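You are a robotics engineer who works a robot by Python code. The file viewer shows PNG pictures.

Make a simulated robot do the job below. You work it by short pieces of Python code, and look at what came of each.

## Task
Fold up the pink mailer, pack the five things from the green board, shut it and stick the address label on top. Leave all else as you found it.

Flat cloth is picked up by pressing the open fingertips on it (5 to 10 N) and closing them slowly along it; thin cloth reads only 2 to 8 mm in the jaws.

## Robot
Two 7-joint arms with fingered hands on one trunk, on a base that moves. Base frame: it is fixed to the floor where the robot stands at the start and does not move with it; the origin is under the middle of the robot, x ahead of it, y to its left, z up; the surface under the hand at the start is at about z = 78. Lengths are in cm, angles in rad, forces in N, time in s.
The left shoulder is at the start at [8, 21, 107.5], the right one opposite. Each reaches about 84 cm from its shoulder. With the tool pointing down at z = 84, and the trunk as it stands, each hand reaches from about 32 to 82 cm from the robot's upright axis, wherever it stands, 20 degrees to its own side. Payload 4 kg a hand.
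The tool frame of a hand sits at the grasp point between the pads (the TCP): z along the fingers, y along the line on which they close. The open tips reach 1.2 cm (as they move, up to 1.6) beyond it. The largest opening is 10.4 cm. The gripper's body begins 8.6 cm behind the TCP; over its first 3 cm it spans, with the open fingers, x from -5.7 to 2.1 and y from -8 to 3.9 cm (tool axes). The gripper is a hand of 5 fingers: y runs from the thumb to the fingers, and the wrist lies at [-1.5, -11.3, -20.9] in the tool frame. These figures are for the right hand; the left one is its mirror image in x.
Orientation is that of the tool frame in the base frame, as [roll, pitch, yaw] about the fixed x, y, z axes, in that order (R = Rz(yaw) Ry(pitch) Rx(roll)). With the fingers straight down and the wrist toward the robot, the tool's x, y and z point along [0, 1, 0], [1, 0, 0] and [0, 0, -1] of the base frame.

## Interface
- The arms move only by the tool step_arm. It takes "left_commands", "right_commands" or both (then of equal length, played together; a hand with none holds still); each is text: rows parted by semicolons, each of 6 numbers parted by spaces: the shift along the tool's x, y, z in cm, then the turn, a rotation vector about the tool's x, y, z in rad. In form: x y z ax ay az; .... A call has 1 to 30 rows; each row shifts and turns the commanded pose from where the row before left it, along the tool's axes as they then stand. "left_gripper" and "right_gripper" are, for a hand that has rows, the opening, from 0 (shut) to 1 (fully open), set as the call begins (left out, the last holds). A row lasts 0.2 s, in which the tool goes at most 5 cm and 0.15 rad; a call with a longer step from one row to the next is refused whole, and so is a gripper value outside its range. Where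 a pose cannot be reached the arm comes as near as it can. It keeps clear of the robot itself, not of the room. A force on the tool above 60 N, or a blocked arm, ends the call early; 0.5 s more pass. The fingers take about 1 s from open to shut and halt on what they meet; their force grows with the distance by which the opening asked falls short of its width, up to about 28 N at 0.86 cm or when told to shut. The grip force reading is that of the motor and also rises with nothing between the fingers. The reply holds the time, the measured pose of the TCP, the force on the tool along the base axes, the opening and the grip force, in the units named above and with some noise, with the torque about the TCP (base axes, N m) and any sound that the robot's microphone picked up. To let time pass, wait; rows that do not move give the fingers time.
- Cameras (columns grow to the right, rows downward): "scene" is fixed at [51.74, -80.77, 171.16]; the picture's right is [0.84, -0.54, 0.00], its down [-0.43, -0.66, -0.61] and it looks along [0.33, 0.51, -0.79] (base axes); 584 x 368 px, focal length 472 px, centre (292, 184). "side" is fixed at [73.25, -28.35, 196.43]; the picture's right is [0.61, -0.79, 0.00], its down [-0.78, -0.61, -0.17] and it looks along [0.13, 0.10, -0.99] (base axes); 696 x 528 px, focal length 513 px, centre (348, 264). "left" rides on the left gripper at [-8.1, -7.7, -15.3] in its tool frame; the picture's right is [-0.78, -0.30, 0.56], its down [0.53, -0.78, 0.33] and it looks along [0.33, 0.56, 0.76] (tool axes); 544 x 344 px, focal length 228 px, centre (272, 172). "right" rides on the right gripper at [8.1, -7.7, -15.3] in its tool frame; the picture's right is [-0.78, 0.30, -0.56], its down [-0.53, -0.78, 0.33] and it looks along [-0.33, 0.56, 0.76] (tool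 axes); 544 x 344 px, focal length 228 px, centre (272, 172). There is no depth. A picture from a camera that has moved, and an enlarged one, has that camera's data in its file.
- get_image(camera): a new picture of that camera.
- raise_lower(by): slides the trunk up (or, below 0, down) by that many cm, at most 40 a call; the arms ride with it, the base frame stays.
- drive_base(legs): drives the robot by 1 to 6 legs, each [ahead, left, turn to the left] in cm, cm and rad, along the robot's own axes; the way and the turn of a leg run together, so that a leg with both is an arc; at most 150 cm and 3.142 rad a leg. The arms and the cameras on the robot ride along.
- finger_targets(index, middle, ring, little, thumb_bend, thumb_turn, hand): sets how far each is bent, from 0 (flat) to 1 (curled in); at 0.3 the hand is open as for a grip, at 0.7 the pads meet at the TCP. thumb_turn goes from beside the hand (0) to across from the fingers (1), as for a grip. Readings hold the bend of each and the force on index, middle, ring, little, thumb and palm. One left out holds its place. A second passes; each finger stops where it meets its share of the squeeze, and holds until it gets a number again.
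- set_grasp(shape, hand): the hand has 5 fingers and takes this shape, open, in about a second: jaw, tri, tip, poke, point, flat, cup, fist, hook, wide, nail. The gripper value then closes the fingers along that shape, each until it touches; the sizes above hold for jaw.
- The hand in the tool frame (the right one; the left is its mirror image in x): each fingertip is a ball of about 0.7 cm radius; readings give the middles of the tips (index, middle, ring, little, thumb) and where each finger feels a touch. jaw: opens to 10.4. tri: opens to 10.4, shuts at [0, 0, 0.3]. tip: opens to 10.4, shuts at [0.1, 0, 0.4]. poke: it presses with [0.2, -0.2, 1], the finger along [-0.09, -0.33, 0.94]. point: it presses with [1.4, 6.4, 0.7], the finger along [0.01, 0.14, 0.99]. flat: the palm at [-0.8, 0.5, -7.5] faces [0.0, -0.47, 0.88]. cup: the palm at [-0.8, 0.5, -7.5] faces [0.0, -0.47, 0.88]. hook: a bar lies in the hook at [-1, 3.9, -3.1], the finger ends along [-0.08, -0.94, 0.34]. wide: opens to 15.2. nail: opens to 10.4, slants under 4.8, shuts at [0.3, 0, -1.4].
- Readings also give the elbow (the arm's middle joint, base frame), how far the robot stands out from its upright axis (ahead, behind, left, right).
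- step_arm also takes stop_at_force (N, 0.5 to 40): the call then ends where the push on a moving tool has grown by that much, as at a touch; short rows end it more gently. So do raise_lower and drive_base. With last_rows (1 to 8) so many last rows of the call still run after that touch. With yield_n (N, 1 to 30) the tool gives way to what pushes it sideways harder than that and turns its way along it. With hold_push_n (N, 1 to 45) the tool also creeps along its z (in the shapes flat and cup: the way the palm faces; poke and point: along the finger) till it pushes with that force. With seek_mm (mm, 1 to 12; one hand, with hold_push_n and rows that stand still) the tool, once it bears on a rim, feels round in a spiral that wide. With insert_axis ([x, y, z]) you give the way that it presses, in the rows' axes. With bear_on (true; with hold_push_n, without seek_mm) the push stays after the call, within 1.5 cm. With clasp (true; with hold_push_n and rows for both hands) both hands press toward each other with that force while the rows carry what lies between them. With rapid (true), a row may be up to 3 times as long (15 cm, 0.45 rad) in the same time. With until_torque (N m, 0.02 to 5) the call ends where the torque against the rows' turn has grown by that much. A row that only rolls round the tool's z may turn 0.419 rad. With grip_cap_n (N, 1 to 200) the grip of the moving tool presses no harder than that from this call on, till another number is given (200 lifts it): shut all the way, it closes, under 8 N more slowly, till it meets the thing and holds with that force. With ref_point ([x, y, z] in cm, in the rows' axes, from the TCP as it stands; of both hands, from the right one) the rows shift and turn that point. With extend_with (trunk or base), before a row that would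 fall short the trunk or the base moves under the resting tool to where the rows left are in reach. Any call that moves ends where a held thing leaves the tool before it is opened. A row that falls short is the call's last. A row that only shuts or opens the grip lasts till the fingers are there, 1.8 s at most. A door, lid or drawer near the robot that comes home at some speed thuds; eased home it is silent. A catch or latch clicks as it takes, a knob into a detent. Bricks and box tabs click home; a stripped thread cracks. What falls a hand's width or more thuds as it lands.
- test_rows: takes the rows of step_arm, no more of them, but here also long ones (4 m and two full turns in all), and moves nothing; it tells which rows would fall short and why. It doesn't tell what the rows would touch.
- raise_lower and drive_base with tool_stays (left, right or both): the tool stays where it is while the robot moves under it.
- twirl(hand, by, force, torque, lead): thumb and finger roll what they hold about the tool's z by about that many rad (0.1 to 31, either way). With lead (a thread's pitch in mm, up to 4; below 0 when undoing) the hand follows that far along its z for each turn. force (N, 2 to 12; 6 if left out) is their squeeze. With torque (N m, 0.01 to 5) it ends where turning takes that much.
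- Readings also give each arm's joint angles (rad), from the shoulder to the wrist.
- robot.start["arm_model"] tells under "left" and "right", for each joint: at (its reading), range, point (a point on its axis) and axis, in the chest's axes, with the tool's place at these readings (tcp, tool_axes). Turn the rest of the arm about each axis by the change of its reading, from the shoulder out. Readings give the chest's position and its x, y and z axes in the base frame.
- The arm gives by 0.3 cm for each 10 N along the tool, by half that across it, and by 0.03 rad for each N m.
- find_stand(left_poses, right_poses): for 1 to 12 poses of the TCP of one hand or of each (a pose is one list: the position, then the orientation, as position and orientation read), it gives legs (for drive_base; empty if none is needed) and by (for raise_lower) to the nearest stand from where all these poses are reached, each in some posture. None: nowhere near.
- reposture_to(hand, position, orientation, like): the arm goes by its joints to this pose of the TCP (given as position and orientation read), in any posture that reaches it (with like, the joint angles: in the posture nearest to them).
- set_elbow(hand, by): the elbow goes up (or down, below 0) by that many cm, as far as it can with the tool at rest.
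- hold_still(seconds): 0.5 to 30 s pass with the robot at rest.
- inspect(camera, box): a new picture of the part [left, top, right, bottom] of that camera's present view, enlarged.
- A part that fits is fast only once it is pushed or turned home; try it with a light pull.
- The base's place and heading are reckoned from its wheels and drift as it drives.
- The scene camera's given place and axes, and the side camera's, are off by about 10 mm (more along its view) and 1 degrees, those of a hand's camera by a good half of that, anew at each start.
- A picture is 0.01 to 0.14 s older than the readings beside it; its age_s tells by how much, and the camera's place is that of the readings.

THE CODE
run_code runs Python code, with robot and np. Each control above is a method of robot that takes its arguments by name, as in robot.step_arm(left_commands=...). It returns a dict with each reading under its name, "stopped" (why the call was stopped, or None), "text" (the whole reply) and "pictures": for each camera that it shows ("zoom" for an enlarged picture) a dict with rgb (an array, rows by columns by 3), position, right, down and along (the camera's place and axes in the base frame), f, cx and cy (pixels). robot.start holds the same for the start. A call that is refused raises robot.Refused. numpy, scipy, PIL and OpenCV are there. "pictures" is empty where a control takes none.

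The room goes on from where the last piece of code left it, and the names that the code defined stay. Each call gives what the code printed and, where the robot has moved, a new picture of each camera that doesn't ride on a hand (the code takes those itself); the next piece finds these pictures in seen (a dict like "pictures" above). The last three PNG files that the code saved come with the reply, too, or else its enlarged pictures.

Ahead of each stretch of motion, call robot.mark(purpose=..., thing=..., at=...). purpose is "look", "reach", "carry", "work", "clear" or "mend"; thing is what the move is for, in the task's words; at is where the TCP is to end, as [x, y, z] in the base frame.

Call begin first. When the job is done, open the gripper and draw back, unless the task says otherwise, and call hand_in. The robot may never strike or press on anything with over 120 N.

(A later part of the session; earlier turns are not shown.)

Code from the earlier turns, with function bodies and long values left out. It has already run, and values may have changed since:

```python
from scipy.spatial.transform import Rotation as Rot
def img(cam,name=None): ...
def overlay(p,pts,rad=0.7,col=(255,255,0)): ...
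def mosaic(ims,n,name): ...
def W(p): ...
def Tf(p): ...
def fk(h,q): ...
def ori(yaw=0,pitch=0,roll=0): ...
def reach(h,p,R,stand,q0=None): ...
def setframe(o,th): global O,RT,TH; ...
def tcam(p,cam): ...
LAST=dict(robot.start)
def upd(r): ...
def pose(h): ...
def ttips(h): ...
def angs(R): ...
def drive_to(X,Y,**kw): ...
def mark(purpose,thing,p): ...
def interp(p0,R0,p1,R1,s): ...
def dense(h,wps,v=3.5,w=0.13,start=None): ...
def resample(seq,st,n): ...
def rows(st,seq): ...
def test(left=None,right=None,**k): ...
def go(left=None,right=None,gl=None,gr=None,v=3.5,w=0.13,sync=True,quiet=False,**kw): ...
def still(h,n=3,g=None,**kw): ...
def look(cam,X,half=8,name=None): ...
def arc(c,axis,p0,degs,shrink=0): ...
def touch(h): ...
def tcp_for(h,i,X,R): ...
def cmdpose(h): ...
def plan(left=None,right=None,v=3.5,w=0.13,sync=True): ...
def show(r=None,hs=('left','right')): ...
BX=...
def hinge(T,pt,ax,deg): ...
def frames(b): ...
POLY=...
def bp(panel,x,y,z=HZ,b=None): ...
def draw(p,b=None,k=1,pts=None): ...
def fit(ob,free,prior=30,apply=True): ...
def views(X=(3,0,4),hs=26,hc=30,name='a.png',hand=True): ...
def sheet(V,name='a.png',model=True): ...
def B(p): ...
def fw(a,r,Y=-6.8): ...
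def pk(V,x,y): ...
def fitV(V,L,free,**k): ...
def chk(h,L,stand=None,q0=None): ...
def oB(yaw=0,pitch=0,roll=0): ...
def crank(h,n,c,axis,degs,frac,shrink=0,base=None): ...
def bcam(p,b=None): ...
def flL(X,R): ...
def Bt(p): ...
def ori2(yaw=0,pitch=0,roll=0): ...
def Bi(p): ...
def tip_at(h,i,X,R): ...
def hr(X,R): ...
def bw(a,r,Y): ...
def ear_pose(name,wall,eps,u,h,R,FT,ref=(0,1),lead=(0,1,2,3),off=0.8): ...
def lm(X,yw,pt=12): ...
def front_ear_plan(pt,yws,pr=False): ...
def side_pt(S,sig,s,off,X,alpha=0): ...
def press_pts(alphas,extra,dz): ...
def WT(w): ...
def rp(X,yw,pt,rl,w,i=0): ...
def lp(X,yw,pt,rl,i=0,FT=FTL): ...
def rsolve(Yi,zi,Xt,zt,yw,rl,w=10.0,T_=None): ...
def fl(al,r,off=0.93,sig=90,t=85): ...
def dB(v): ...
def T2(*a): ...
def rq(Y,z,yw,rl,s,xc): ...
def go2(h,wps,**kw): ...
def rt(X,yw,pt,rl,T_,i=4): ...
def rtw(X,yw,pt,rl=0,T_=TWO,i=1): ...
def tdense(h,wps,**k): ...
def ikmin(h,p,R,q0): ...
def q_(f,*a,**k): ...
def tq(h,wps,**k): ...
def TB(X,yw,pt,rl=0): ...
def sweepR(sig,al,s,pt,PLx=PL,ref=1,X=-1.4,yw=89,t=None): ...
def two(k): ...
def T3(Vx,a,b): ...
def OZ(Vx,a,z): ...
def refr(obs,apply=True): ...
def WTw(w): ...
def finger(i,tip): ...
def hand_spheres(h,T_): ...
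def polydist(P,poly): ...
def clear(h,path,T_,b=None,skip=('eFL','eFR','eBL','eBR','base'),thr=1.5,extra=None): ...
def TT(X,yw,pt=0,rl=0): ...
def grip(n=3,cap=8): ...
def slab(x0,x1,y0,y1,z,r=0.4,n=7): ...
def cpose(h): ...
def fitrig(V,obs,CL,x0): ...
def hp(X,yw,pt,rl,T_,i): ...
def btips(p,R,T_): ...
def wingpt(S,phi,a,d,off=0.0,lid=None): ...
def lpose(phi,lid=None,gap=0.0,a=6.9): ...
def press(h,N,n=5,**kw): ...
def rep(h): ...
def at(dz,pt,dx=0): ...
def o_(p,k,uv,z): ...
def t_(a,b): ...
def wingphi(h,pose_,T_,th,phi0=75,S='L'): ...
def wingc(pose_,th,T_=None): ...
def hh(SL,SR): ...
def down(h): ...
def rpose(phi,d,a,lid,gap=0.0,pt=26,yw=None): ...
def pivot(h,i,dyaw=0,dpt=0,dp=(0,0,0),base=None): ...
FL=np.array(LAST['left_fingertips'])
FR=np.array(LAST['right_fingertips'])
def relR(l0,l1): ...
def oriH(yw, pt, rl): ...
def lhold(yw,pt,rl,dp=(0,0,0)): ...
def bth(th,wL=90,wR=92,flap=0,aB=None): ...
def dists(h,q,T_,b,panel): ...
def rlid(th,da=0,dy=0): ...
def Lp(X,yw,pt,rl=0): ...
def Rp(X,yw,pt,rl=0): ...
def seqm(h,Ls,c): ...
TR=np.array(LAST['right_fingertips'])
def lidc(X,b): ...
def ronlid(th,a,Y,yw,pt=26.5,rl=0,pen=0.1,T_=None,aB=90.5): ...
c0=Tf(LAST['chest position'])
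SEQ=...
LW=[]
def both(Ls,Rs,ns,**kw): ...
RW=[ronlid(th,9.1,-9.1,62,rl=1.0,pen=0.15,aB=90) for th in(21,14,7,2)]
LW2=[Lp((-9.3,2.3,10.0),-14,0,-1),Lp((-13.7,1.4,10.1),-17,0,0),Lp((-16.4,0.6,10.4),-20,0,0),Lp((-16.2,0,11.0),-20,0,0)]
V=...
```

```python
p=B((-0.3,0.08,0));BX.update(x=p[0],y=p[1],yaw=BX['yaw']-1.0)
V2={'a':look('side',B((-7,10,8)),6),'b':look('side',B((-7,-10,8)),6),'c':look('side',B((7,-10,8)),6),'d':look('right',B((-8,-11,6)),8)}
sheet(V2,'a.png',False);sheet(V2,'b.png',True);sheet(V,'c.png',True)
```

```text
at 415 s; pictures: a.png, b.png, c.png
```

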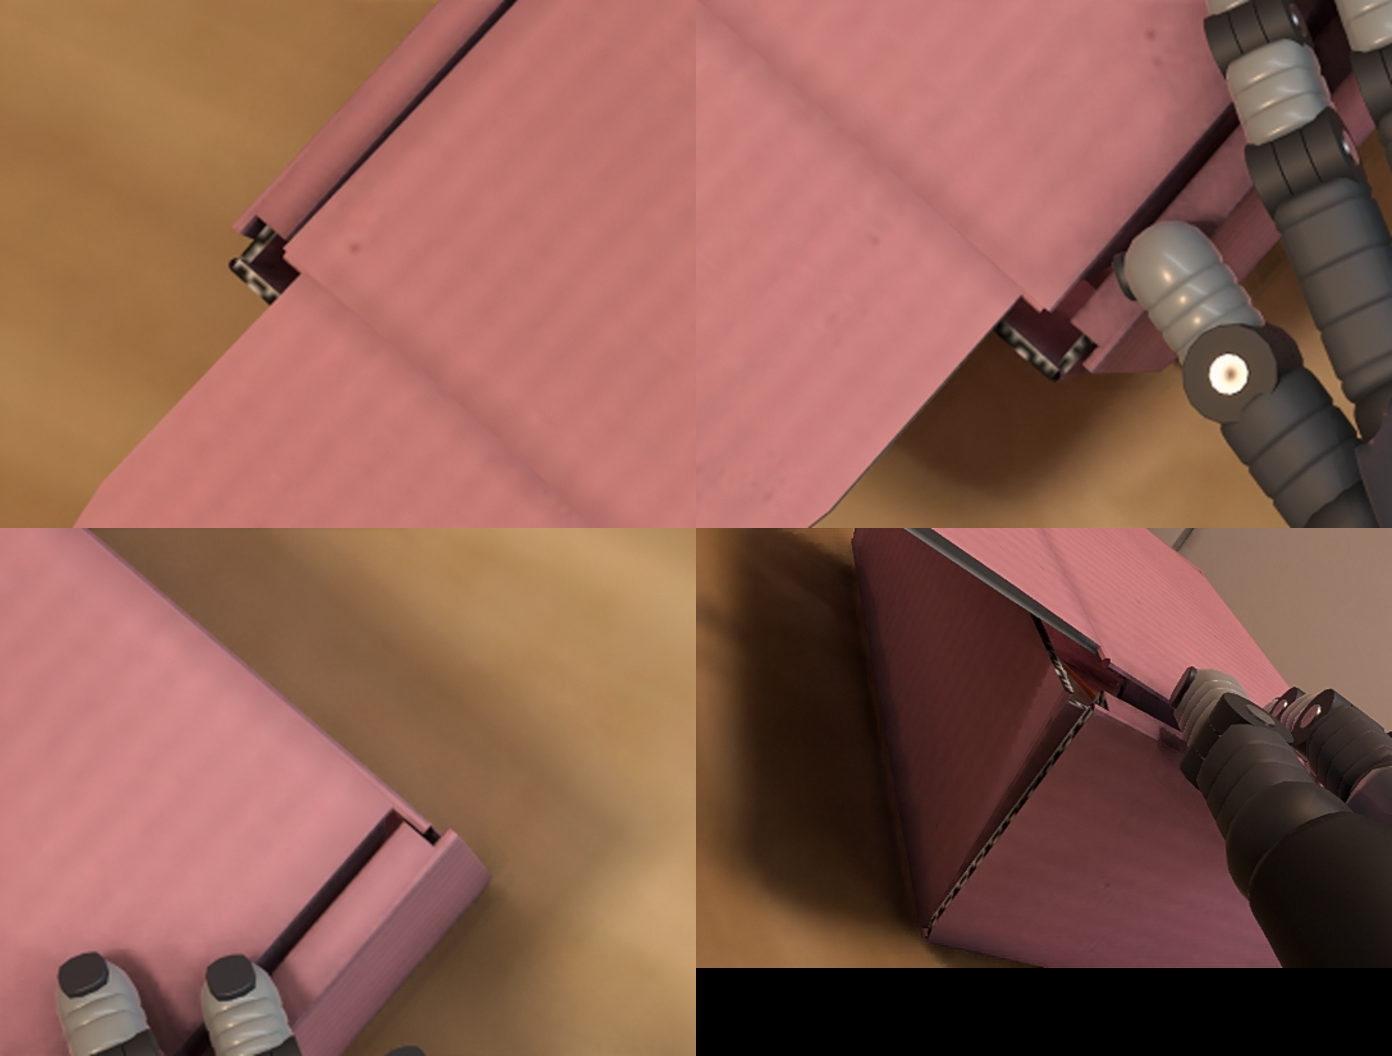

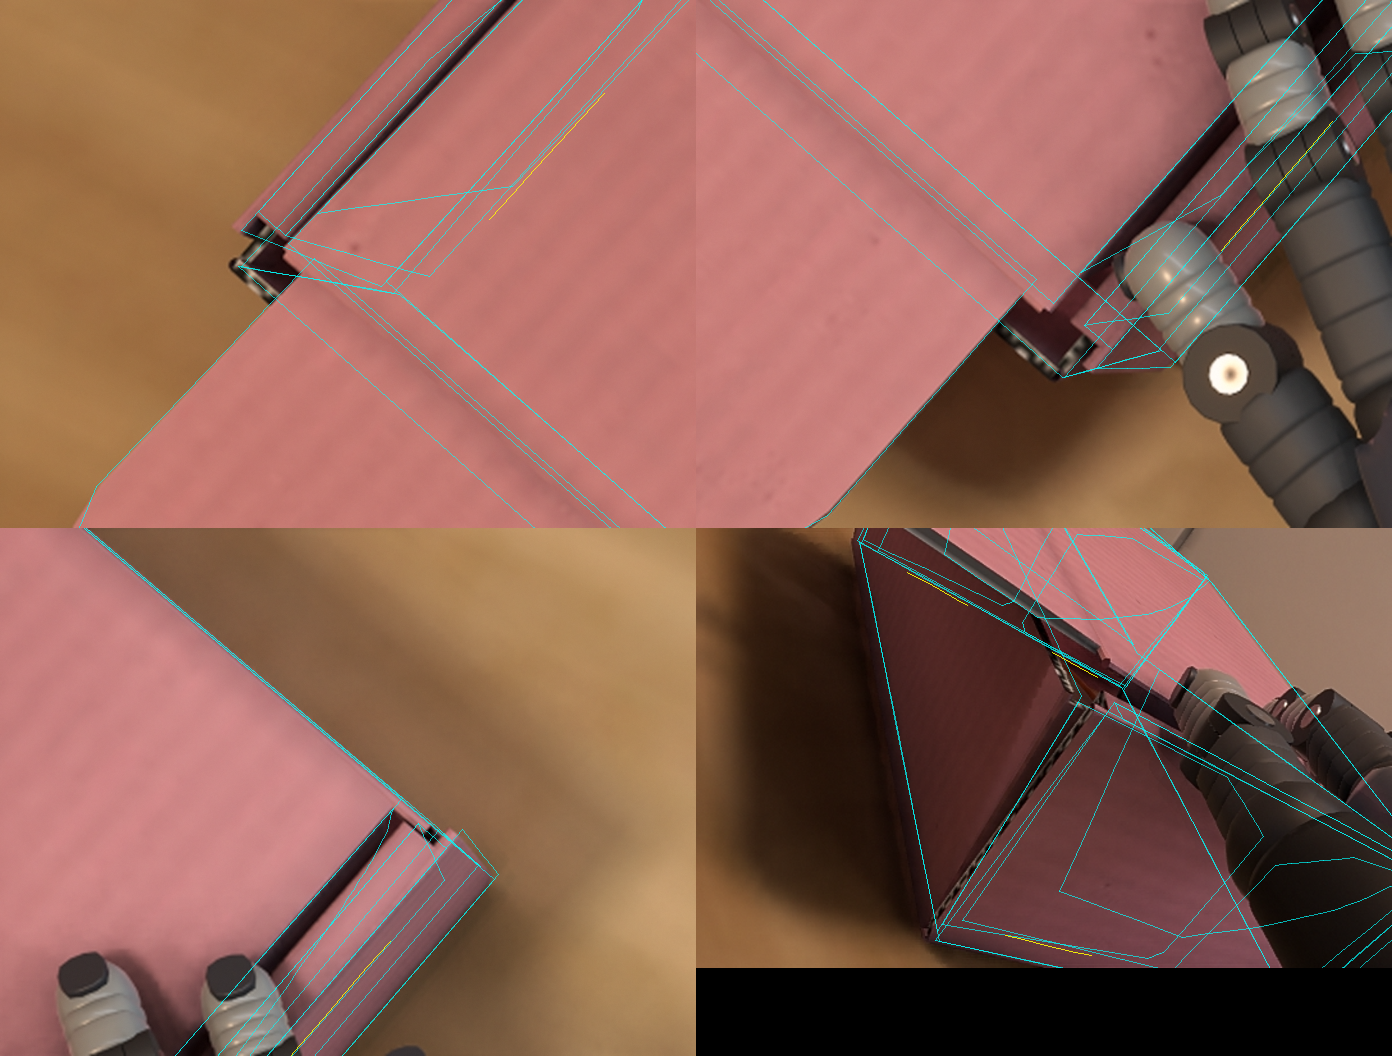

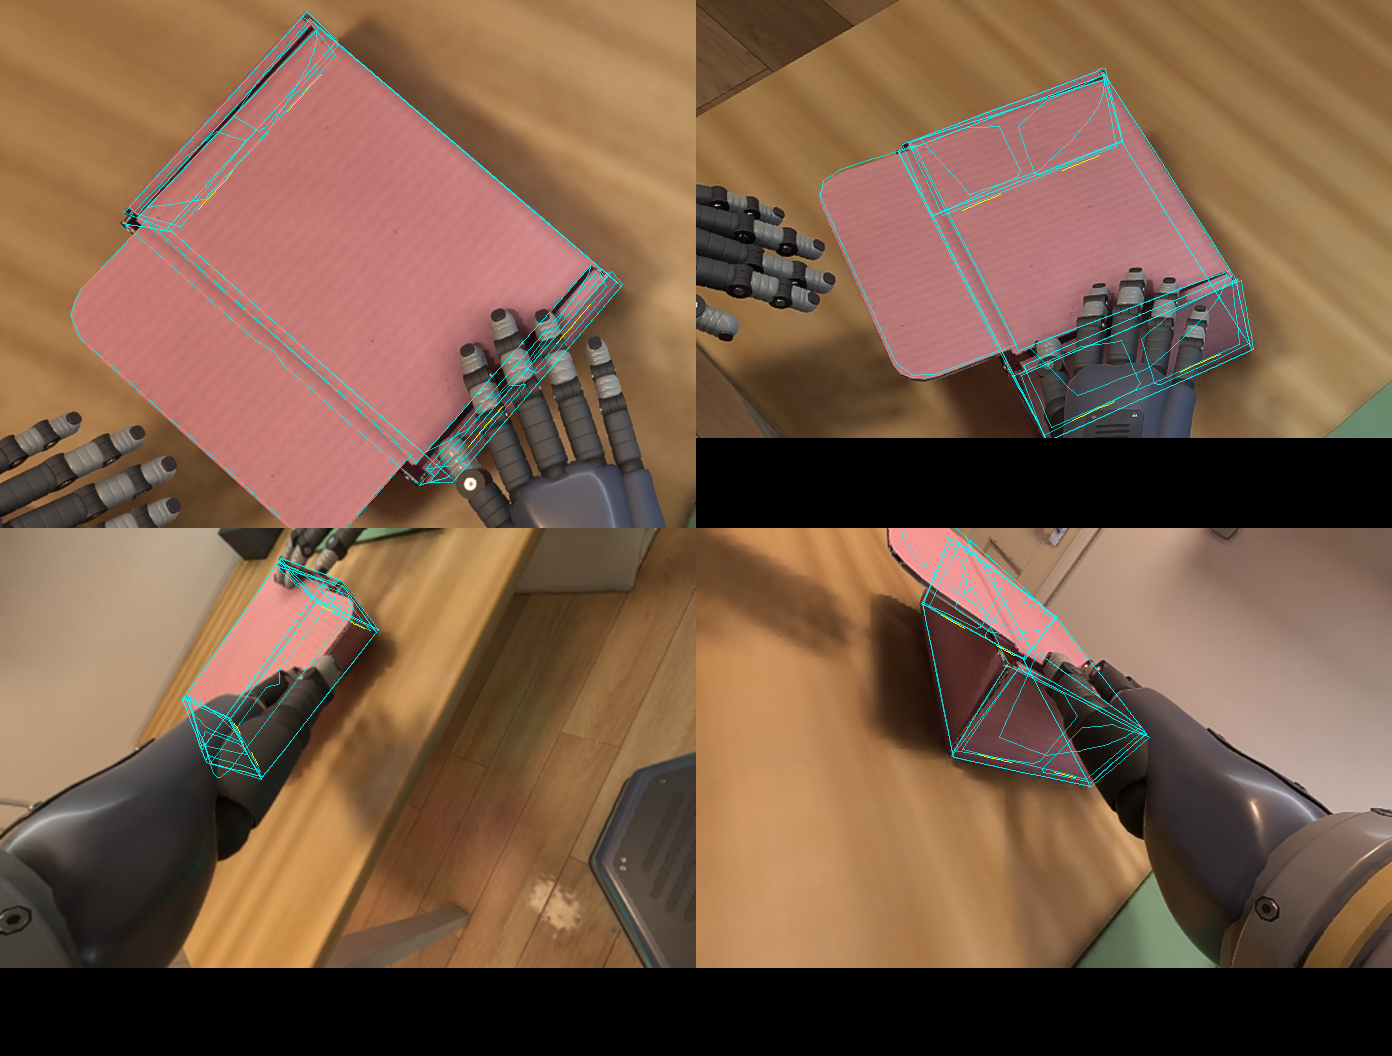

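```python
BX['aB']=90;BX.update(bth(4,90,90))
def Rfence(tilt,psi,Y,over,gap=0.0,lift=0.0):
    Rb=Rot.from_euler('z',BX['yaw'],degrees=True).as_matrix();Ry=Rot.from_euler('y',tilt,degrees=True).as_matrix()
    R=Rb@Ry@ori2(psi,26.5,0);t_=np.radians(tilt);u=np.array([np.cos(t_),0,-np.sin(t_)]);n=np.array([np.sin(t_),0,np.cos(t_)])
    X=np.array([7.8,Y,8.0])+over*u+(0.8+gap)*n+[0,0,lift]
    return B(X)-R@FR[1],R
def Lflap(th,psi,s,yw=-12,pt=0,off=0.88,Y=0.0):
    t_=np.radians(th);p_=np.radians(psi);C=np.array([7.7-14.85*np.cos(t_),Y,7.9+14.85*np.sin(t_)])
    X=C+s*np.array([-np.cos(p_),0,-np.sin(p_)])+off*np.array([-np.sin(p_),0,np.cos(p_)]);return Lp(X,yw,pt,0)
def hh(ql,qr,TL_=None,TR_=None):
    A,NA=hand_spheres('left',FL if TL_ is None else TL_);Bb,NB=hand_spheres('right',FR if TR_ is None else TR_)
    XA=ql[0]+A[:,:3]@ql[1].T;XB=qr[0]+Bb[:,:3]@qr[1].T;D=np.linalg.norm(XA[:,None]-XB[None],axis=2)-A[:,3][:,None]-Bb[:,3][None];i,j=np.unravel_index(D.argmin(),D.shape);return round(float(D.min()),1),NA[i],NB[j]
for tilt,psi in[(40,20),(40,30),(44,20),(44,10)]:
    q=Rfence(tilt,psi,0.5,2.3);print(tilt,psi,angs(q[1]).round(0),btips(*q,FR).round(1).tolist())
    for th in(4,29):
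        b=bth(th,flap=0 if th==4 else 100);Sp,N=hand_spheres('right',FR);X=q[0]+Sp[:,:3]@q[1].T;F=frames(b)['lid'];d=polydist((X-F[:3,3])@F[:3,:3],POLY['lid'])-Sp[:,3]
        print('   ',th,{n:round(float(min(d[i] for i in range(len(N)) if N[i].rstrip('123')==n)),2) for n in('index','middle','ring','little','thumb','thenar','palm','wrist')})
    print('    hands',hh(Lflap(29,72,5.2),q),hh(Lflap(3,-3,6.1),q),seqm('right',[q],c0))
PATH=[(3,-3),(1,0),(1.2,20),(2.2,40),(4,55),(7,65),(11,69.5),(17,70.5),(23,70.5),(28.5,71),(28.5,75),(22,77)]
Ls=[Lflap(th,ps,6.15-0.75*np.radians(ps)) for th,ps in PATH]
for (th,ps),q in zip(PATH,Ls):
    b=bth(th,flap=th+ps);b['aF']=89
    print(th,ps,btips(*q,FL)[1].round(2),{k:v[:2] for k,v in clear('left',[q],FL,b=b,thr=1.0).items()},'lowest',round(min((q[0]+hand_spheres('left',FL)[0][:,:3]@q[1].T)[:,2]-hand_spheres('left',FL)[0][:,3]),1))
print(seqm('left',Ls,c0))
```

```text
40 20 [  2. -11.  13.] [[8.9, 2.3, 8.3], [10.1, 0.5, 7.1], [10.0, -2.0, 7.1], [8.9, -4.8, 8.2], [4.8, 3.4, 11.8]]
    4 {'index': 0.22, 'middle': 0.54, 'ring': 0.19, 'little': 0.17, 'thumb': 2.77, 'thenar': 4.46, 'palm': 4.17, 'wrist': 9.46}
    29 {'index': 0.21, 'middle': 0.54, 'ring': 0.19, 'little': 0.17, 'thumb': 1.09, 'thenar': 0.9, 'palm': 1.49, 'wrist': 3.68}
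    hands (6.6, 'middle3', 'thenar') (11.1, 'middle3', 'thenar') [np.float64(0.79)]
40 30 [11. -9. 19.] [[8.7, 2.0, 8.5], [10.1, 0.5, 7.1], [10.3, -1.9, 6.8], [9.7, -5.0, 7.6], [4.5, 2.1, 12.0]]
    4 {'index': 0.29, 'middle': 0.59, 'ring': 0.16, 'little': 0.12, 'thumb': 3.0, 'thenar': 4.27, 'palm': 3.4, 'wrist': 8.55}
    29 {'index': 0.25, 'middle': 0.59, 'ring': 0.16, 'little': 0.12, 'thumb': 1.17, 'thenar': 0.81, 'palm': 1.24, 'wrist': 3.37}
    hands (7.6, 'middle3', 'thenar') (12.2, 'middle3', 'thenar') [np.float64(0.87)]
44 20 [  3. -15.  14.] [[8.9, 2.3, 8.2], [10.0, 0.5, 7.0], [9.9, -2.0, 6.9], [9.0, -4.8, 8.2], [5.1, 3.4, 12.0]]
    4 {'index': 0.22, 'middle': 0.54, 'ring': 0.19, 'little': 0.17, 'thumb': 2.98, 'thenar': 4.95, 'palm': 4.51, 'wrist': 10.19}
    29 {'index': 0.22, 'middle': 0.54, 'ring': 0.19, 'little': 0.17, 'thumb': 1.4, 'thenar': 1.52, 'palm': 1.98, 'wrist': 4.73}
    hands (7.4, 'middle3', 'thenar') (11.9, 'middle3', 'thenar') [np.float64(0.71)]
44 10 [ -7. -17.   7.] [[9.2, 2.6, 8.0], [10.0, 0.5, 7.0], [9.6, -1.9, 7.2], [8.3, -4.4, 8.8], [5.5, 4.6, 11.6]]
    4 {'index': 0.17, 'middle': 0.52, 'ring': 0.14, 'little': 0.2, 'thumb': 2.59, 'thenar': 4.93, 'palm': 5.16, 'wrist': 10.82}
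    29 {'index': 0.17, 'middle': 0.52, 'ring': 0.14, 'little': 0.2, 'thumb': 1.24, 'thenar': 1.51, 'palm': 2.24, 'wrist': 5.02}
    hands (6.9, 'middle3', 'thenar') (11.4, 'middle3', 'thenar') [np.float64(0.52)]
3 -3 [-13.26  -0.     9.88] {'flap': (0.0, 'middle3')} lowest 9.1
1 0 [-13.3   -0.     9.04] {'flap': (0.0, 'middle3')} lowest 8.3
1.2 20 [-12.98  -0.     7.02] {'flap': (0.0, 'middle3')} lowest 6.3
2.2 40 [-12.01  -0.     5.53] {'flap': (0.0, 'middle3')} lowest 4.8
4 55 [-10.95  -0.     4.99] {'flap': (0.0, 'middle3')} lowest 4.2
7 65 [-10.08  -0.     5.28] {'flap': (0.0, 'middle3')} lowest 4.5
11 69.5 [-9.54 -0.    6.13] {'front': (0.9, 'middle3'), 'flap': (0.0, 'middle3')} lowest 5.4
17 70.5 [-9.08 -0.    7.61] {'front': (0.5, 'middle3'), 'flap': (0.0, 'middle3')} lowest 6.9
23 70.5 [-8.54 -0.    9.07] {'front': (0.9, 'middle3'), 'flap': (0.0, 'middle3')} lowest 8.3
28.5 71 [-7.88 -0.   10.34] {'flap': (0.0, 'middle3')} lowest 9.6
28.5 75 [-7.54 -0.   10.22] {'flap': (0.0, 'middle3')} lowest 9.5
22 77 [-8.08 -0.    8.65] {'front': (0.5, 'middle3'), 'flap': (0.0, 'middle3')} lowest 7.9
[np.float64(0.44), np.float64(0.45), np.float64(0.5), np.float64(0.56), np.float64(0.57), np.float64(0.59), np.float64(0.62), np.float64(0.61), np.float64(0.61), np.float64(0.61), np.float64(0.62), np.float64(0.63)]
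at 415 s; pictures: none, as the robot has not moved
```

```python
qf=Rfence(42,16,1.3,2.7,lift=1.2);q0=cmdpose('right')
t0=q0[0]+q0[1]@FR[1];t1=qf[0]+qf[1]@FR[1]
def rmid(f,dz):
    R=interp(q0[0],q0[1],qf[0],qf[1],f)[1];return t0+(t1-t0)*f+[0,0,dz]-R@FR[1],R
RS=[None,rmid(0.1,1.0),rmid(0.4,2.0),rmid(0.75,2.0),qf]
print([{k:v[:2] for k,v in clear('right',[q],FR,thr=1.0).items()} for q in RS[1:]],seqm('right',RS[1:],c0))
La=Lp((-13.6,0,10.7),-15,0);Lb=Lflap(3.3,-3.3,6.2)
mark('reach','flap of the pink mailer',Lb[0])
r=go(left=[La,Lb],v=1.5,w=0.06);rep('left')
mark('reach','back ridge of the pink mailer',qf[0])
r=both(None,RS[1:],[1,3,3,2]);rep('right');print(LAST['left_finger forces'])
V={'a':look('side',B((-2,0,8)),20),'b':look('scene',B((-2,0,8)),24),'c':tcam(img('left'),'left'),'d':tcam(img('right'),'right')}
sheet(V,'b.png',True)
```

```text
[{'lid': (0.5, 'ring3'), 'tR': (1.0, 'ring3'), 'uR': (1.0, 'ring3'), 'wR': (0.6, 'ring3')}, {}, {}, {}] [np.float64(1.08), np.float64(1.04), np.float64(0.81), np.float64(0.64)]
left t=416.6 [-21.45  -0.71   8.13] ypr [-27.7   0.1   0. ] F [-0.  -0.5 -0.5] w 0.0 ff [0.0, 0.0, 0.0, 0.1, 0.1, 0.1] elb [-44.  32.  35.] touch None
   box F [-1.97  1.64  8.48] touch [] tips [[-14.8, -2.2, 10.5], [-13.6, -0.2, 9.7], [-13.6, 2.1, 10.5], [-15.4, 4.6, 11.9], [-19.1, -4.2, 12.8]]
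right t=419.6 [ 1.25 -7.84  8.7 ] ypr [ -1.4 -14.2  10.5] F [ 0.   1.1 -0.1] w 0.0 ff [0.0, 0.1, 0.1, 0.1, 0.1, 0.0] elb [-26. -34.  28.] touch None
   box F [ 0.66 -0.4   4.01] touch [] tips [[9.4, 3.5, 9.0], [10.5, 1.5, 7.8], [10.3, -0.9, 7.9], [9.1, -3.6, 9.2], [5.6, 4.9, 12.5]]
[0.0, 0.8, 0.0, 0.1, 0.1, 0.0]
at 420 s; pictures: scene, side, b.png
```

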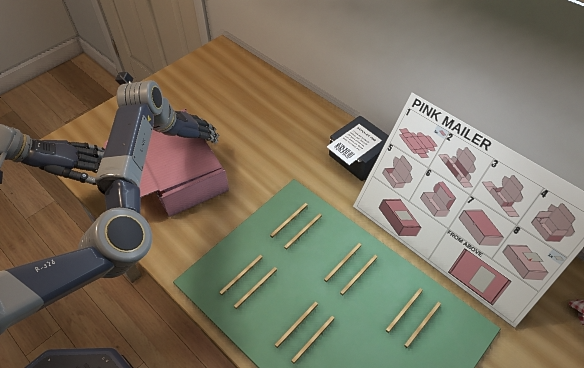

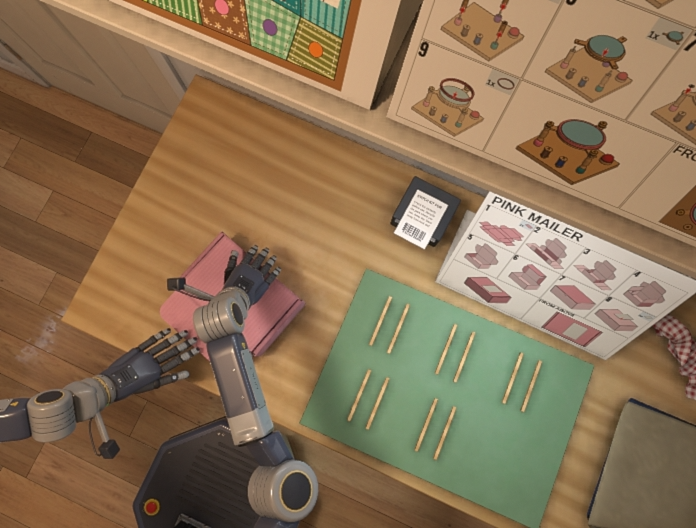

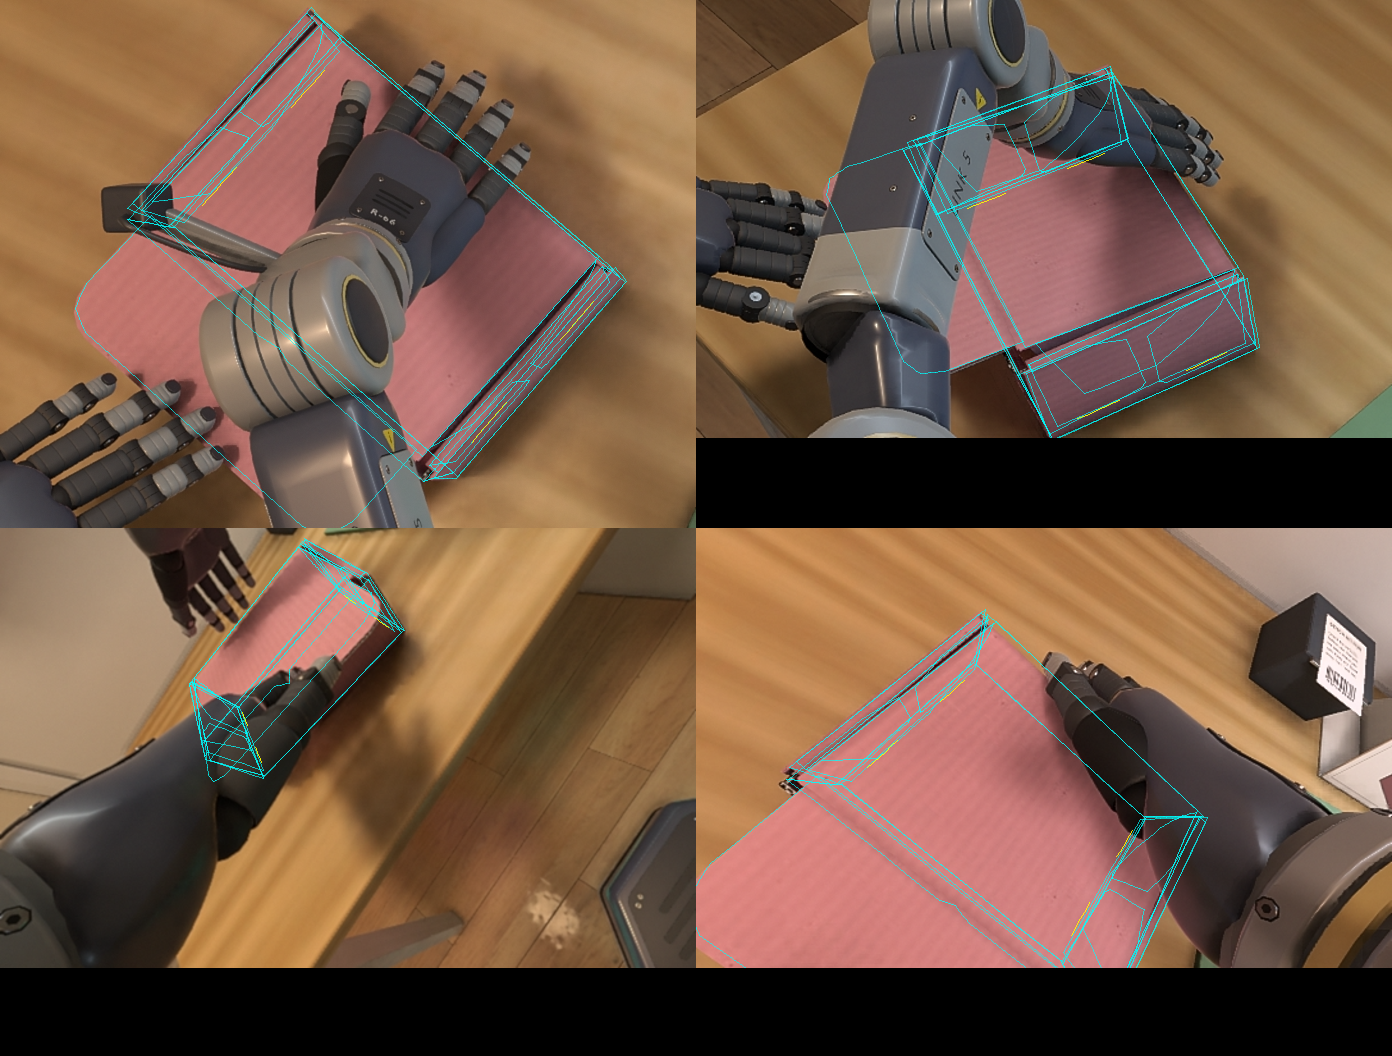

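```python
P,R=cmdpose('right');mark('reach','back ridge of the pink mailer',P+[0,0,-1.6])
r=go(right=[(P+[0,0,-0.9],R,0.45),(P+[0,0,-2.4],R,0.2)],stop_at_force=3);rep('right');print(LAST['left_finger forces'],Bi(ttips('left'))[1])
V={'a':look('side',B((-2,0,8)),20),'b':look('scene',B((-2,0,8)),24),'c':tcam(img('left'),'left'),'d':tcam(img('right'),'right')}
sheet(V,'b.png',True)
```

```text
right t=421.9 [ 1.08 -7.91  6.41] ypr [ -1.4 -14.2  10.6] F [0.2 0.3 0.1] w 0.0 ff [0.0, 0.1, 0.0, 0.1, 0.1, 0.1] elb [-26. -35.  27.] touch None
   box F [ 0.66 -0.4   4.01] touch [] tips [[9.2, 3.4, 6.7], [10.4, 1.4, 5.5], [10.1, -1.0, 5.6], [9.0, -3.7, 6.9], [5.5, 4.8, 10.3]]
[0.0, 1.1, 0.0, 0.0, 0.0, 0.0] [-13.28  -0.3   10.15]
at 422 s; pictures: scene, side, b.png
```

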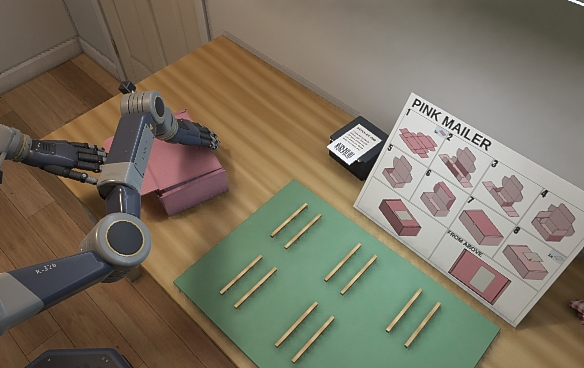

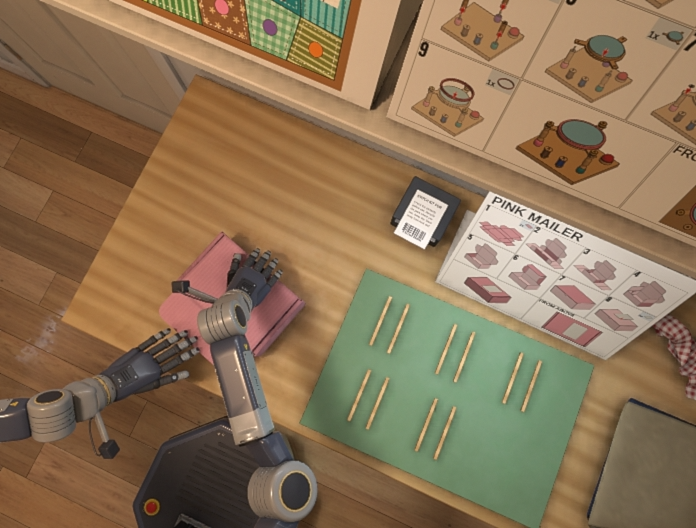

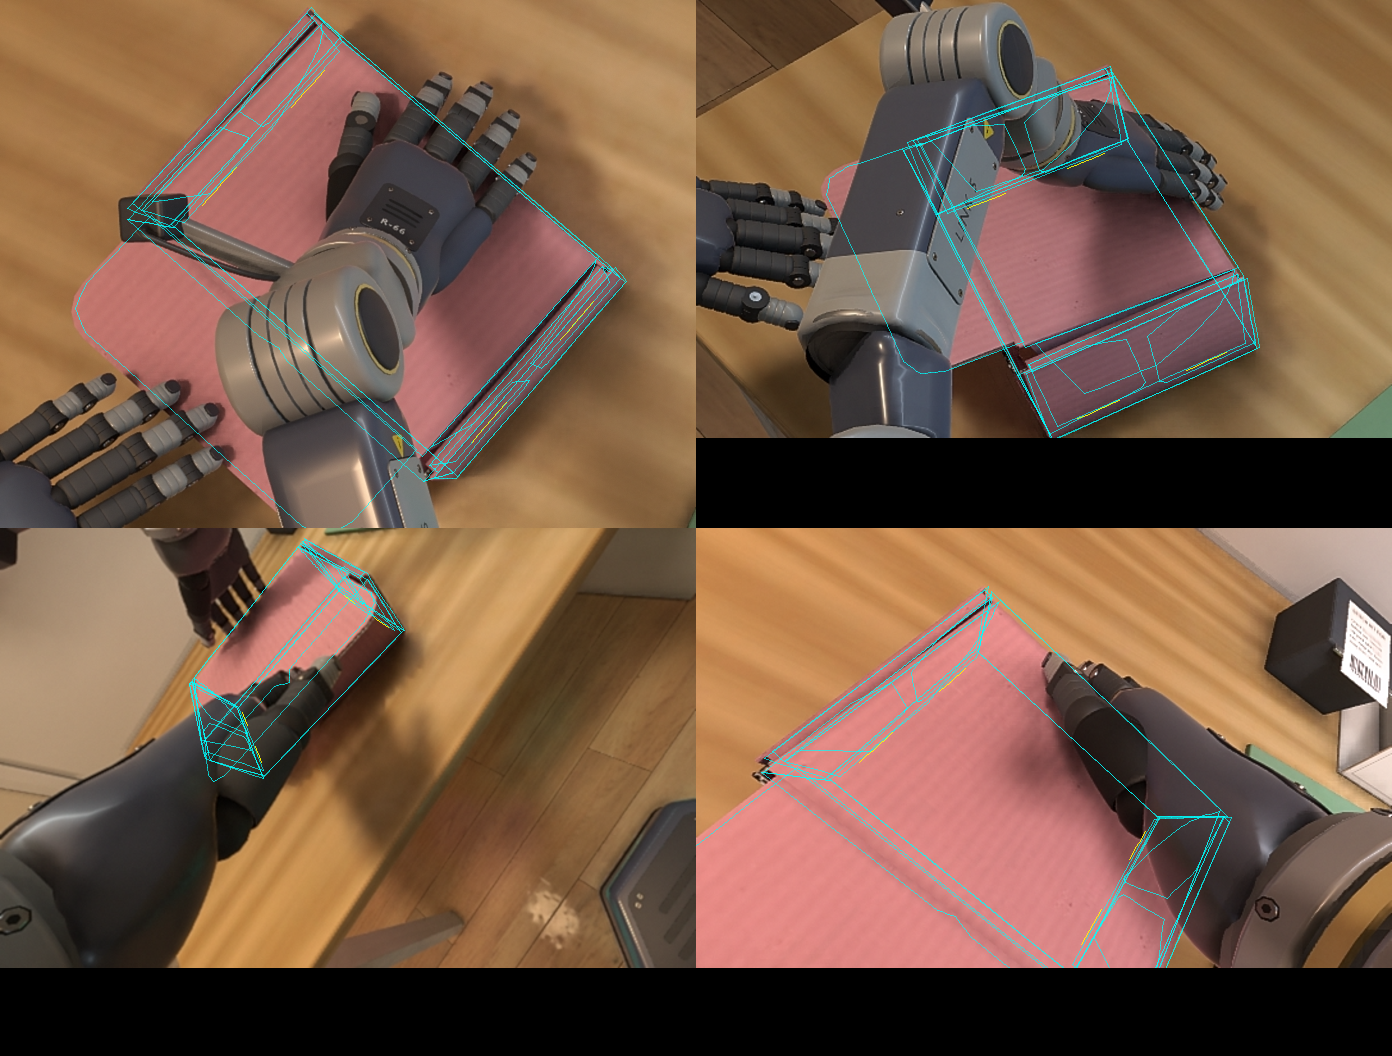

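```python
P,R=cmdpose('right');print(np.array(LAST['right_fingertips']),Bi(cpose('right')),Bi(P));mark('reach','back ridge of the pink mailer',P+[0,0,-0.6])
r=go(right=[(P+[0,0,-1.2],R,0.15)],stop_at_force=2.5);rep('right');print(LAST['left_finger forces'],Bi(ttips('left'))[1])
V={'a':look('side',B((-2,0,8)),20),'b':look('scene',B((7,0,8)),10),'c':look('left',B((7,0,8)),10),'d':tcam(img('right'),'right')}
sheet(V,'b.png',True)
```

```text
[[ 1.26  9.65 -2.54]
 [-1.04 10.53 -1.97]
 [-3.33  9.7  -2.28]
 [-5.48  7.63 -3.55]
 [ 4.    5.59 -4.73]] [-0.21  0.14  6.41] [-0.27  0.11  6.41]
STOPPED: stopped in row 8 (right hand): the force on the tool changed by as much as was asked; the commanded pose now lies on the row's line, as far along as the tool got
  > stopped in row 8 (right hand): the force on the tool changed by as much as was asked; the commanded pose now lies on the row's line, as far along as the tool got
right t=424.0 [ 1.16 -7.87  5.48] ypr [ -1.4 -14.2  10.6] F [ 1.3 -0.6  0.9] w 9.59 ff [1.4, 0.0, 0.0, 0.3, 0.0, 0.0] elb [-26. -35.  27.] touch [(0, array([ 9.21, -7.68,  7.76])), (3, array([  7.31, -14.05,   7.66]))]
   box F [ 0.66 -0.4   4.01] touch [(0, [7.5, 2.6, 7.8]), (3, [7.4, -4.1, 7.7])] tips [[9.2, 3.4, 5.7], [10.4, 1.5, 4.6], [10.2, -1.0, 4.7], [9.1, -3.7, 6.0], [5.6, 4.8, 9.3]]
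[0.0, 0.6, 0.0, 0.0, 0.0, 0.1] [-13.36  -0.21  10.05]
at 424 s; pictures: scene, side, b.png
```

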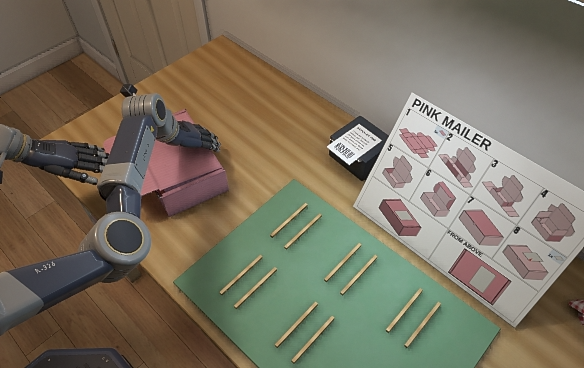

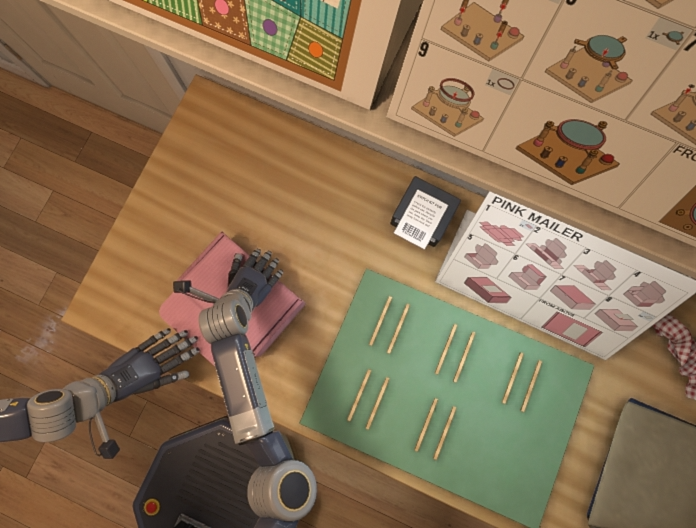

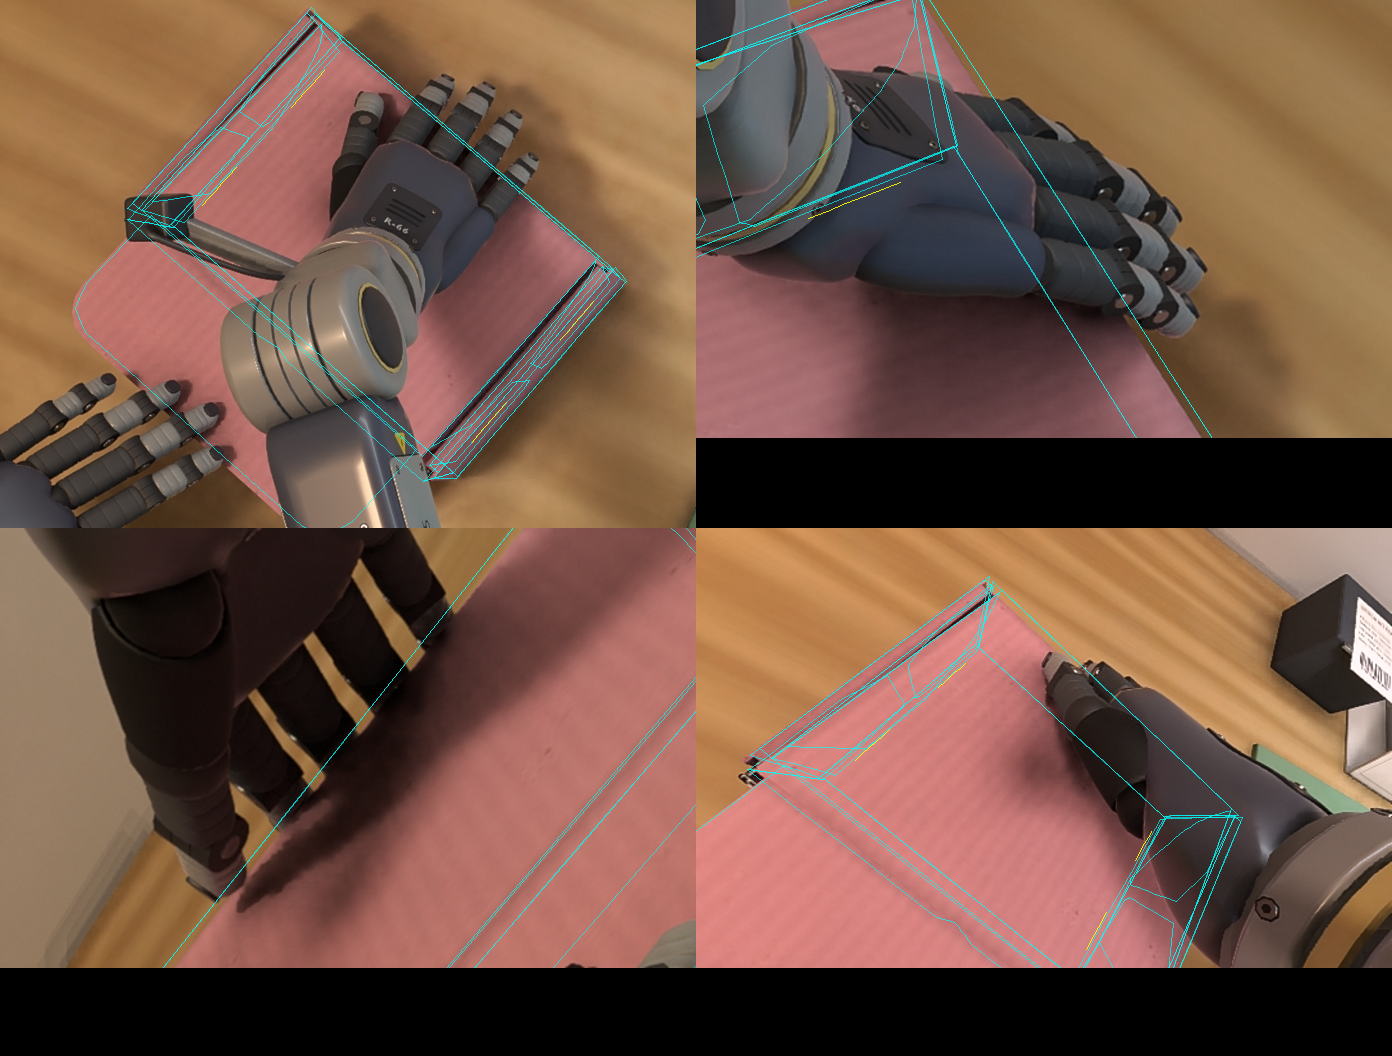

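```python
TR=np.array(LAST['right_fingertips']); q=pose('right')
print([l for l in LAST['text'].split('\n') if l.startswith('right_') and ('bend' in l or 'finger' in l)])
for i in range(4): print(i,Bi(q[0]+np.array(finger(i,TR[i]))@q[1].T).round(1).tolist())
Sp,N=hand_spheres('right',TR);X=q[0]+Sp[:,:3]@q[1].T
for tpt in [x for x in touch('right') if x is not None]:
    d=np.linalg.norm(X-tpt,axis=1)-Sp[:,3];print(N[d.argmin()],d.min().round(2))
def lidroom(q,T_):
    Sp,N=hand_spheres('right',T_);X=q[0]+Sp[:,:3]@q[1].T;o={}
    for nm in('thumb','thenar','palm','wrist'):
        k=[i for i,n in enumerate(N) if n==nm]
        for th in range(0,60):
            F=frames(bth(th,flap=100))['lid'];d=(polydist((X[k]-F[:3,3])@F[:3,:3],POLY['lid'])-Sp[k,3]).min()
            if d<0: break
        o[nm]=th
    return o
def rtilt(dt,up,slope=60,base=None,Hc=(7.55,0,7.85)):
    P,R=cmdpose('right') if base is None else base;ax=dB((0,1,0));Q=Rot.from_rotvec(ax*np.radians(dt)).as_matrix();H=B(Hc)
    P=P+dB((-np.cos(np.radians(slope))*up,0,np.sin(np.radians(slope))*up));return H+Q@(P-H),Q@R
for dt,up in[(0,0),(0,1.5),(6,1.5),(10,1.2),(14,0.8),(18,0)]:
    qq=rtilt(dt,up);print(dt,up,lidroom(qq,TR),btips(*qq,TR)[:,[0,2]].round(1).tolist(),seqm('right',[qq],c0))
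V2={'a':look('scene',B((7,-2,8)),6),'b':look('side',B((7,0,8)),7)};mosaic([overlay(p,[q[0]+q[1]@j for i in range(4) for j in finger(i,TR[i])],0.8) for p in V2.values()],2,'a.png')
```

```text
['right_bend: [0.01, 0.0, 0.0, 0.0, 0.7, 0.0]', 'right_finger forces: [1.4, 0.0, 0.0, 0.3, 0.0, 0.0]', 'right_fingertips: [[1.21, 9.58, -2.44], [-1.04, 10.53, -1.97], [-3.33, 9.7, -2.28], [-5.48, 7.63, -3.55], [4.0, 5.59, -4.73]]']
0 [[2.7, 0.7, 11.8], [6.1, 2.0, 8.9], [7.9, 2.8, 7.1], [9.2, 3.4, 5.7]]
1 [[3.2, -1.1, 11.4], [7.3, 0.2, 8.6], [9.4, 1.0, 6.3], [10.4, 1.5, 4.6]]
2 [[3.4, -2.9, 11.3], [7.0, -2.0, 8.3], [9.0, -1.4, 6.2], [10.2, -1.0, 4.7]]
3 [[3.4, -4.7, 11.4], [6.1, -4.2, 8.8], [7.7, -4.0, 7.4], [9.1, -3.7, 6.0]]
index2 -0.73
little2 -0.61
0 0 {'thumb': 14, 'thenar': 24, 'palm': 28, 'wrist': 39} [[9.2, 5.7], [10.4, 4.6], [10.2, 4.7], [9.1, 6.0], [5.6, 9.3]] [np.float64(0.56)]
0 1.5 {'thumb': 31, 'thenar': 30, 'palm': 35, 'wrist': 42} [[8.5, 7.0], [9.7, 5.9], [9.5, 6.0], [8.3, 7.3], [4.8, 10.6]] [np.float64(0.63)]
6 1.5 {'thumb': 37, 'thenar': 36, 'palm': 41, 'wrist': 48} [[8.4, 6.9], [9.5, 5.7], [9.3, 5.8], [8.2, 7.2], [5.1, 10.9]] [np.float64(0.5)]
10 1.2 {'thumb': 38, 'thenar': 39, 'palm': 43, 'wrist': 51} [[8.4, 6.5], [9.4, 5.3], [9.2, 5.4], [8.3, 6.9], [5.4, 10.8]] [np.float64(0.36)]
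14 0.8 {'thumb': 38, 'thenar': 41, 'palm': 46, 'wrist': 54} [[8.4, 6.1], [9.3, 4.8], [9.1, 4.9], [8.3, 6.5], [5.8, 10.5]] [np.float64(0.16)]
18 0 {'thumb': 31, 'thenar': 42, 'palm': 46, 'wrist': 57} [[8.5, 5.3], [9.3, 3.9], [9.1, 4.0], [8.4, 5.6], [6.1, 9.9]] [np.float64(-1.0)]
at 424 s; pictures: a.png
```

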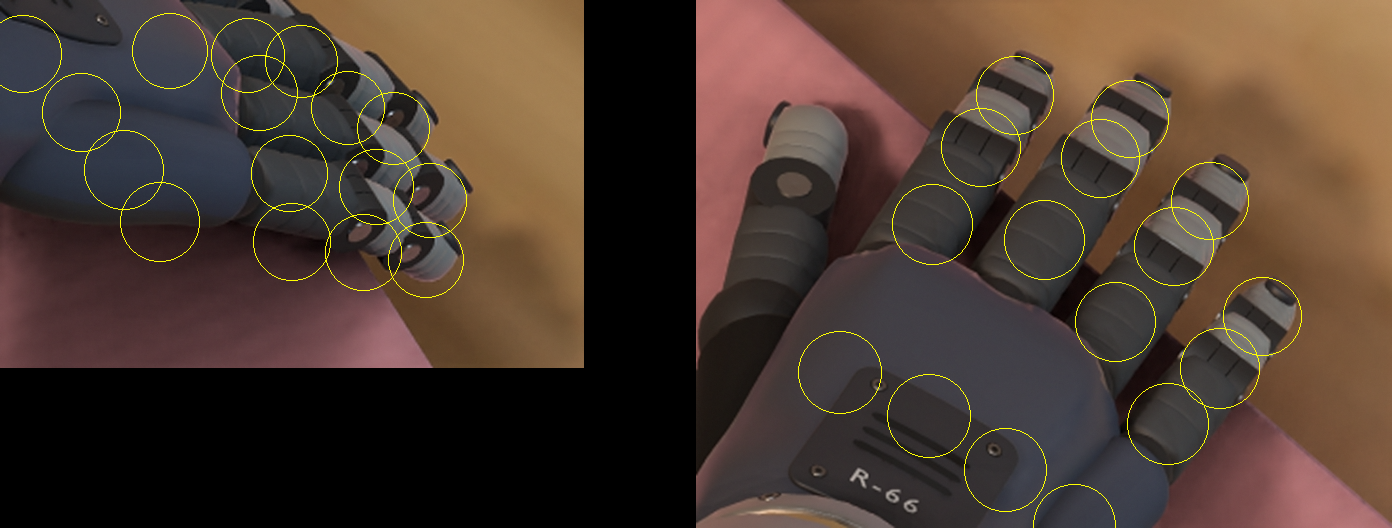

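```python
qq=rtilt(4,1.35);sfun=lambda ps:6.2-0.75*np.radians(ps)
Ls=[Lflap(th,ps,sfun(ps)) for th,ps in[(0.8,0),(1.0,10),(1.3,20),(1.8,30)]]
mark('work','flap of the pink mailer',Ls[-1][0])
r=both([Ls[0]],[qq],[3]);rep('right');rep('left')
r=go(left=Ls[1:],v=0.5,stop_at_force=12);rep('left');print(LAST['right_finger forces']);rep('right')
V={'a':look('side',B((-2,0,8)),20),'b':look('scene',B((-3,-8,6)),14),'c':tcam(img('left'),'left'),'d':tcam(img('right'),'right')}
BX.update(bth(2,flap=32));sheet(V,'b.png',True)
```

```text
left t=425.1 [-21.61  -0.41   6.92] ypr [-27.8   0.4   0. ] F [ 0.8 -1.6  0.9] w 0.0 ff [0.0, 1.1, 0.0, 0.0, 0.1, 0.1] elb [-44.  32.  34.] touch [(1, array([-11.57,  -4.54,   8.45]))]
right t=425.1 [ 0.48 -7.65  7.34] ypr [ -1.1 -18.   12. ] F [-0.1  0.2  0.3] w 9.59 ff [0.1, 0.0, 0.0, 0.0, 0.0, 0.0] elb [-26. -35.  28.] touch None
   box F [ 0.66 -0.4   4.01] touch [] tips [[8.5, 3.4, 6.9], [9.6, 1.5, 5.7], [9.4, -0.9, 5.8], [8.4, -3.6, 7.2], [5.1, 4.8, 10.8]]
   box F [-1.97  1.64  8.48] touch [(1, [-13.4, -0.1, 8.5])] tips [[-15.0, -2.0, 9.4], [-13.4, -0.1, 9.0], [-13.9, 2.3, 9.4], [-15.6, 4.8, 10.7], [-19.4, -3.9, 11.6]]
left t=426.8 [-20.75  -0.53   4.84] ypr [-28.2   1.2   0.1] F [-2.9  0.9  7.8] w 0.0 ff [0.0, 8.1, 0.0, 0.1, 0.0, 0.1] elb [-45.  32.  32.] touch [(1, array([-10.66,  -4.66,   6.79]))]
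   box F [-1.97  1.64  8.48] touch [(1, [-12.5, 0.0, 6.8])] tips [[-14.2, -2.0, 7.4], [-12.6, -0.1, 7.1], [-13.0, 2.4, 7.4], [-14.8, 4.9, 8.7], [-18.6, -3.8, 9.6]]
[0.3, 0.1, 0.1, 0.1, 0.0, 0.1]
   box F [ 0.66 -0.4   4.01] touch [] tips [[8.5, 3.4, 6.9], [9.6, 1.5, 5.7], [9.4, -0.9, 5.8], [8.3, -3.7, 7.2], [5.1, 4.8, 10.8]]
at 427 s; pictures: scene, side, b.png
```

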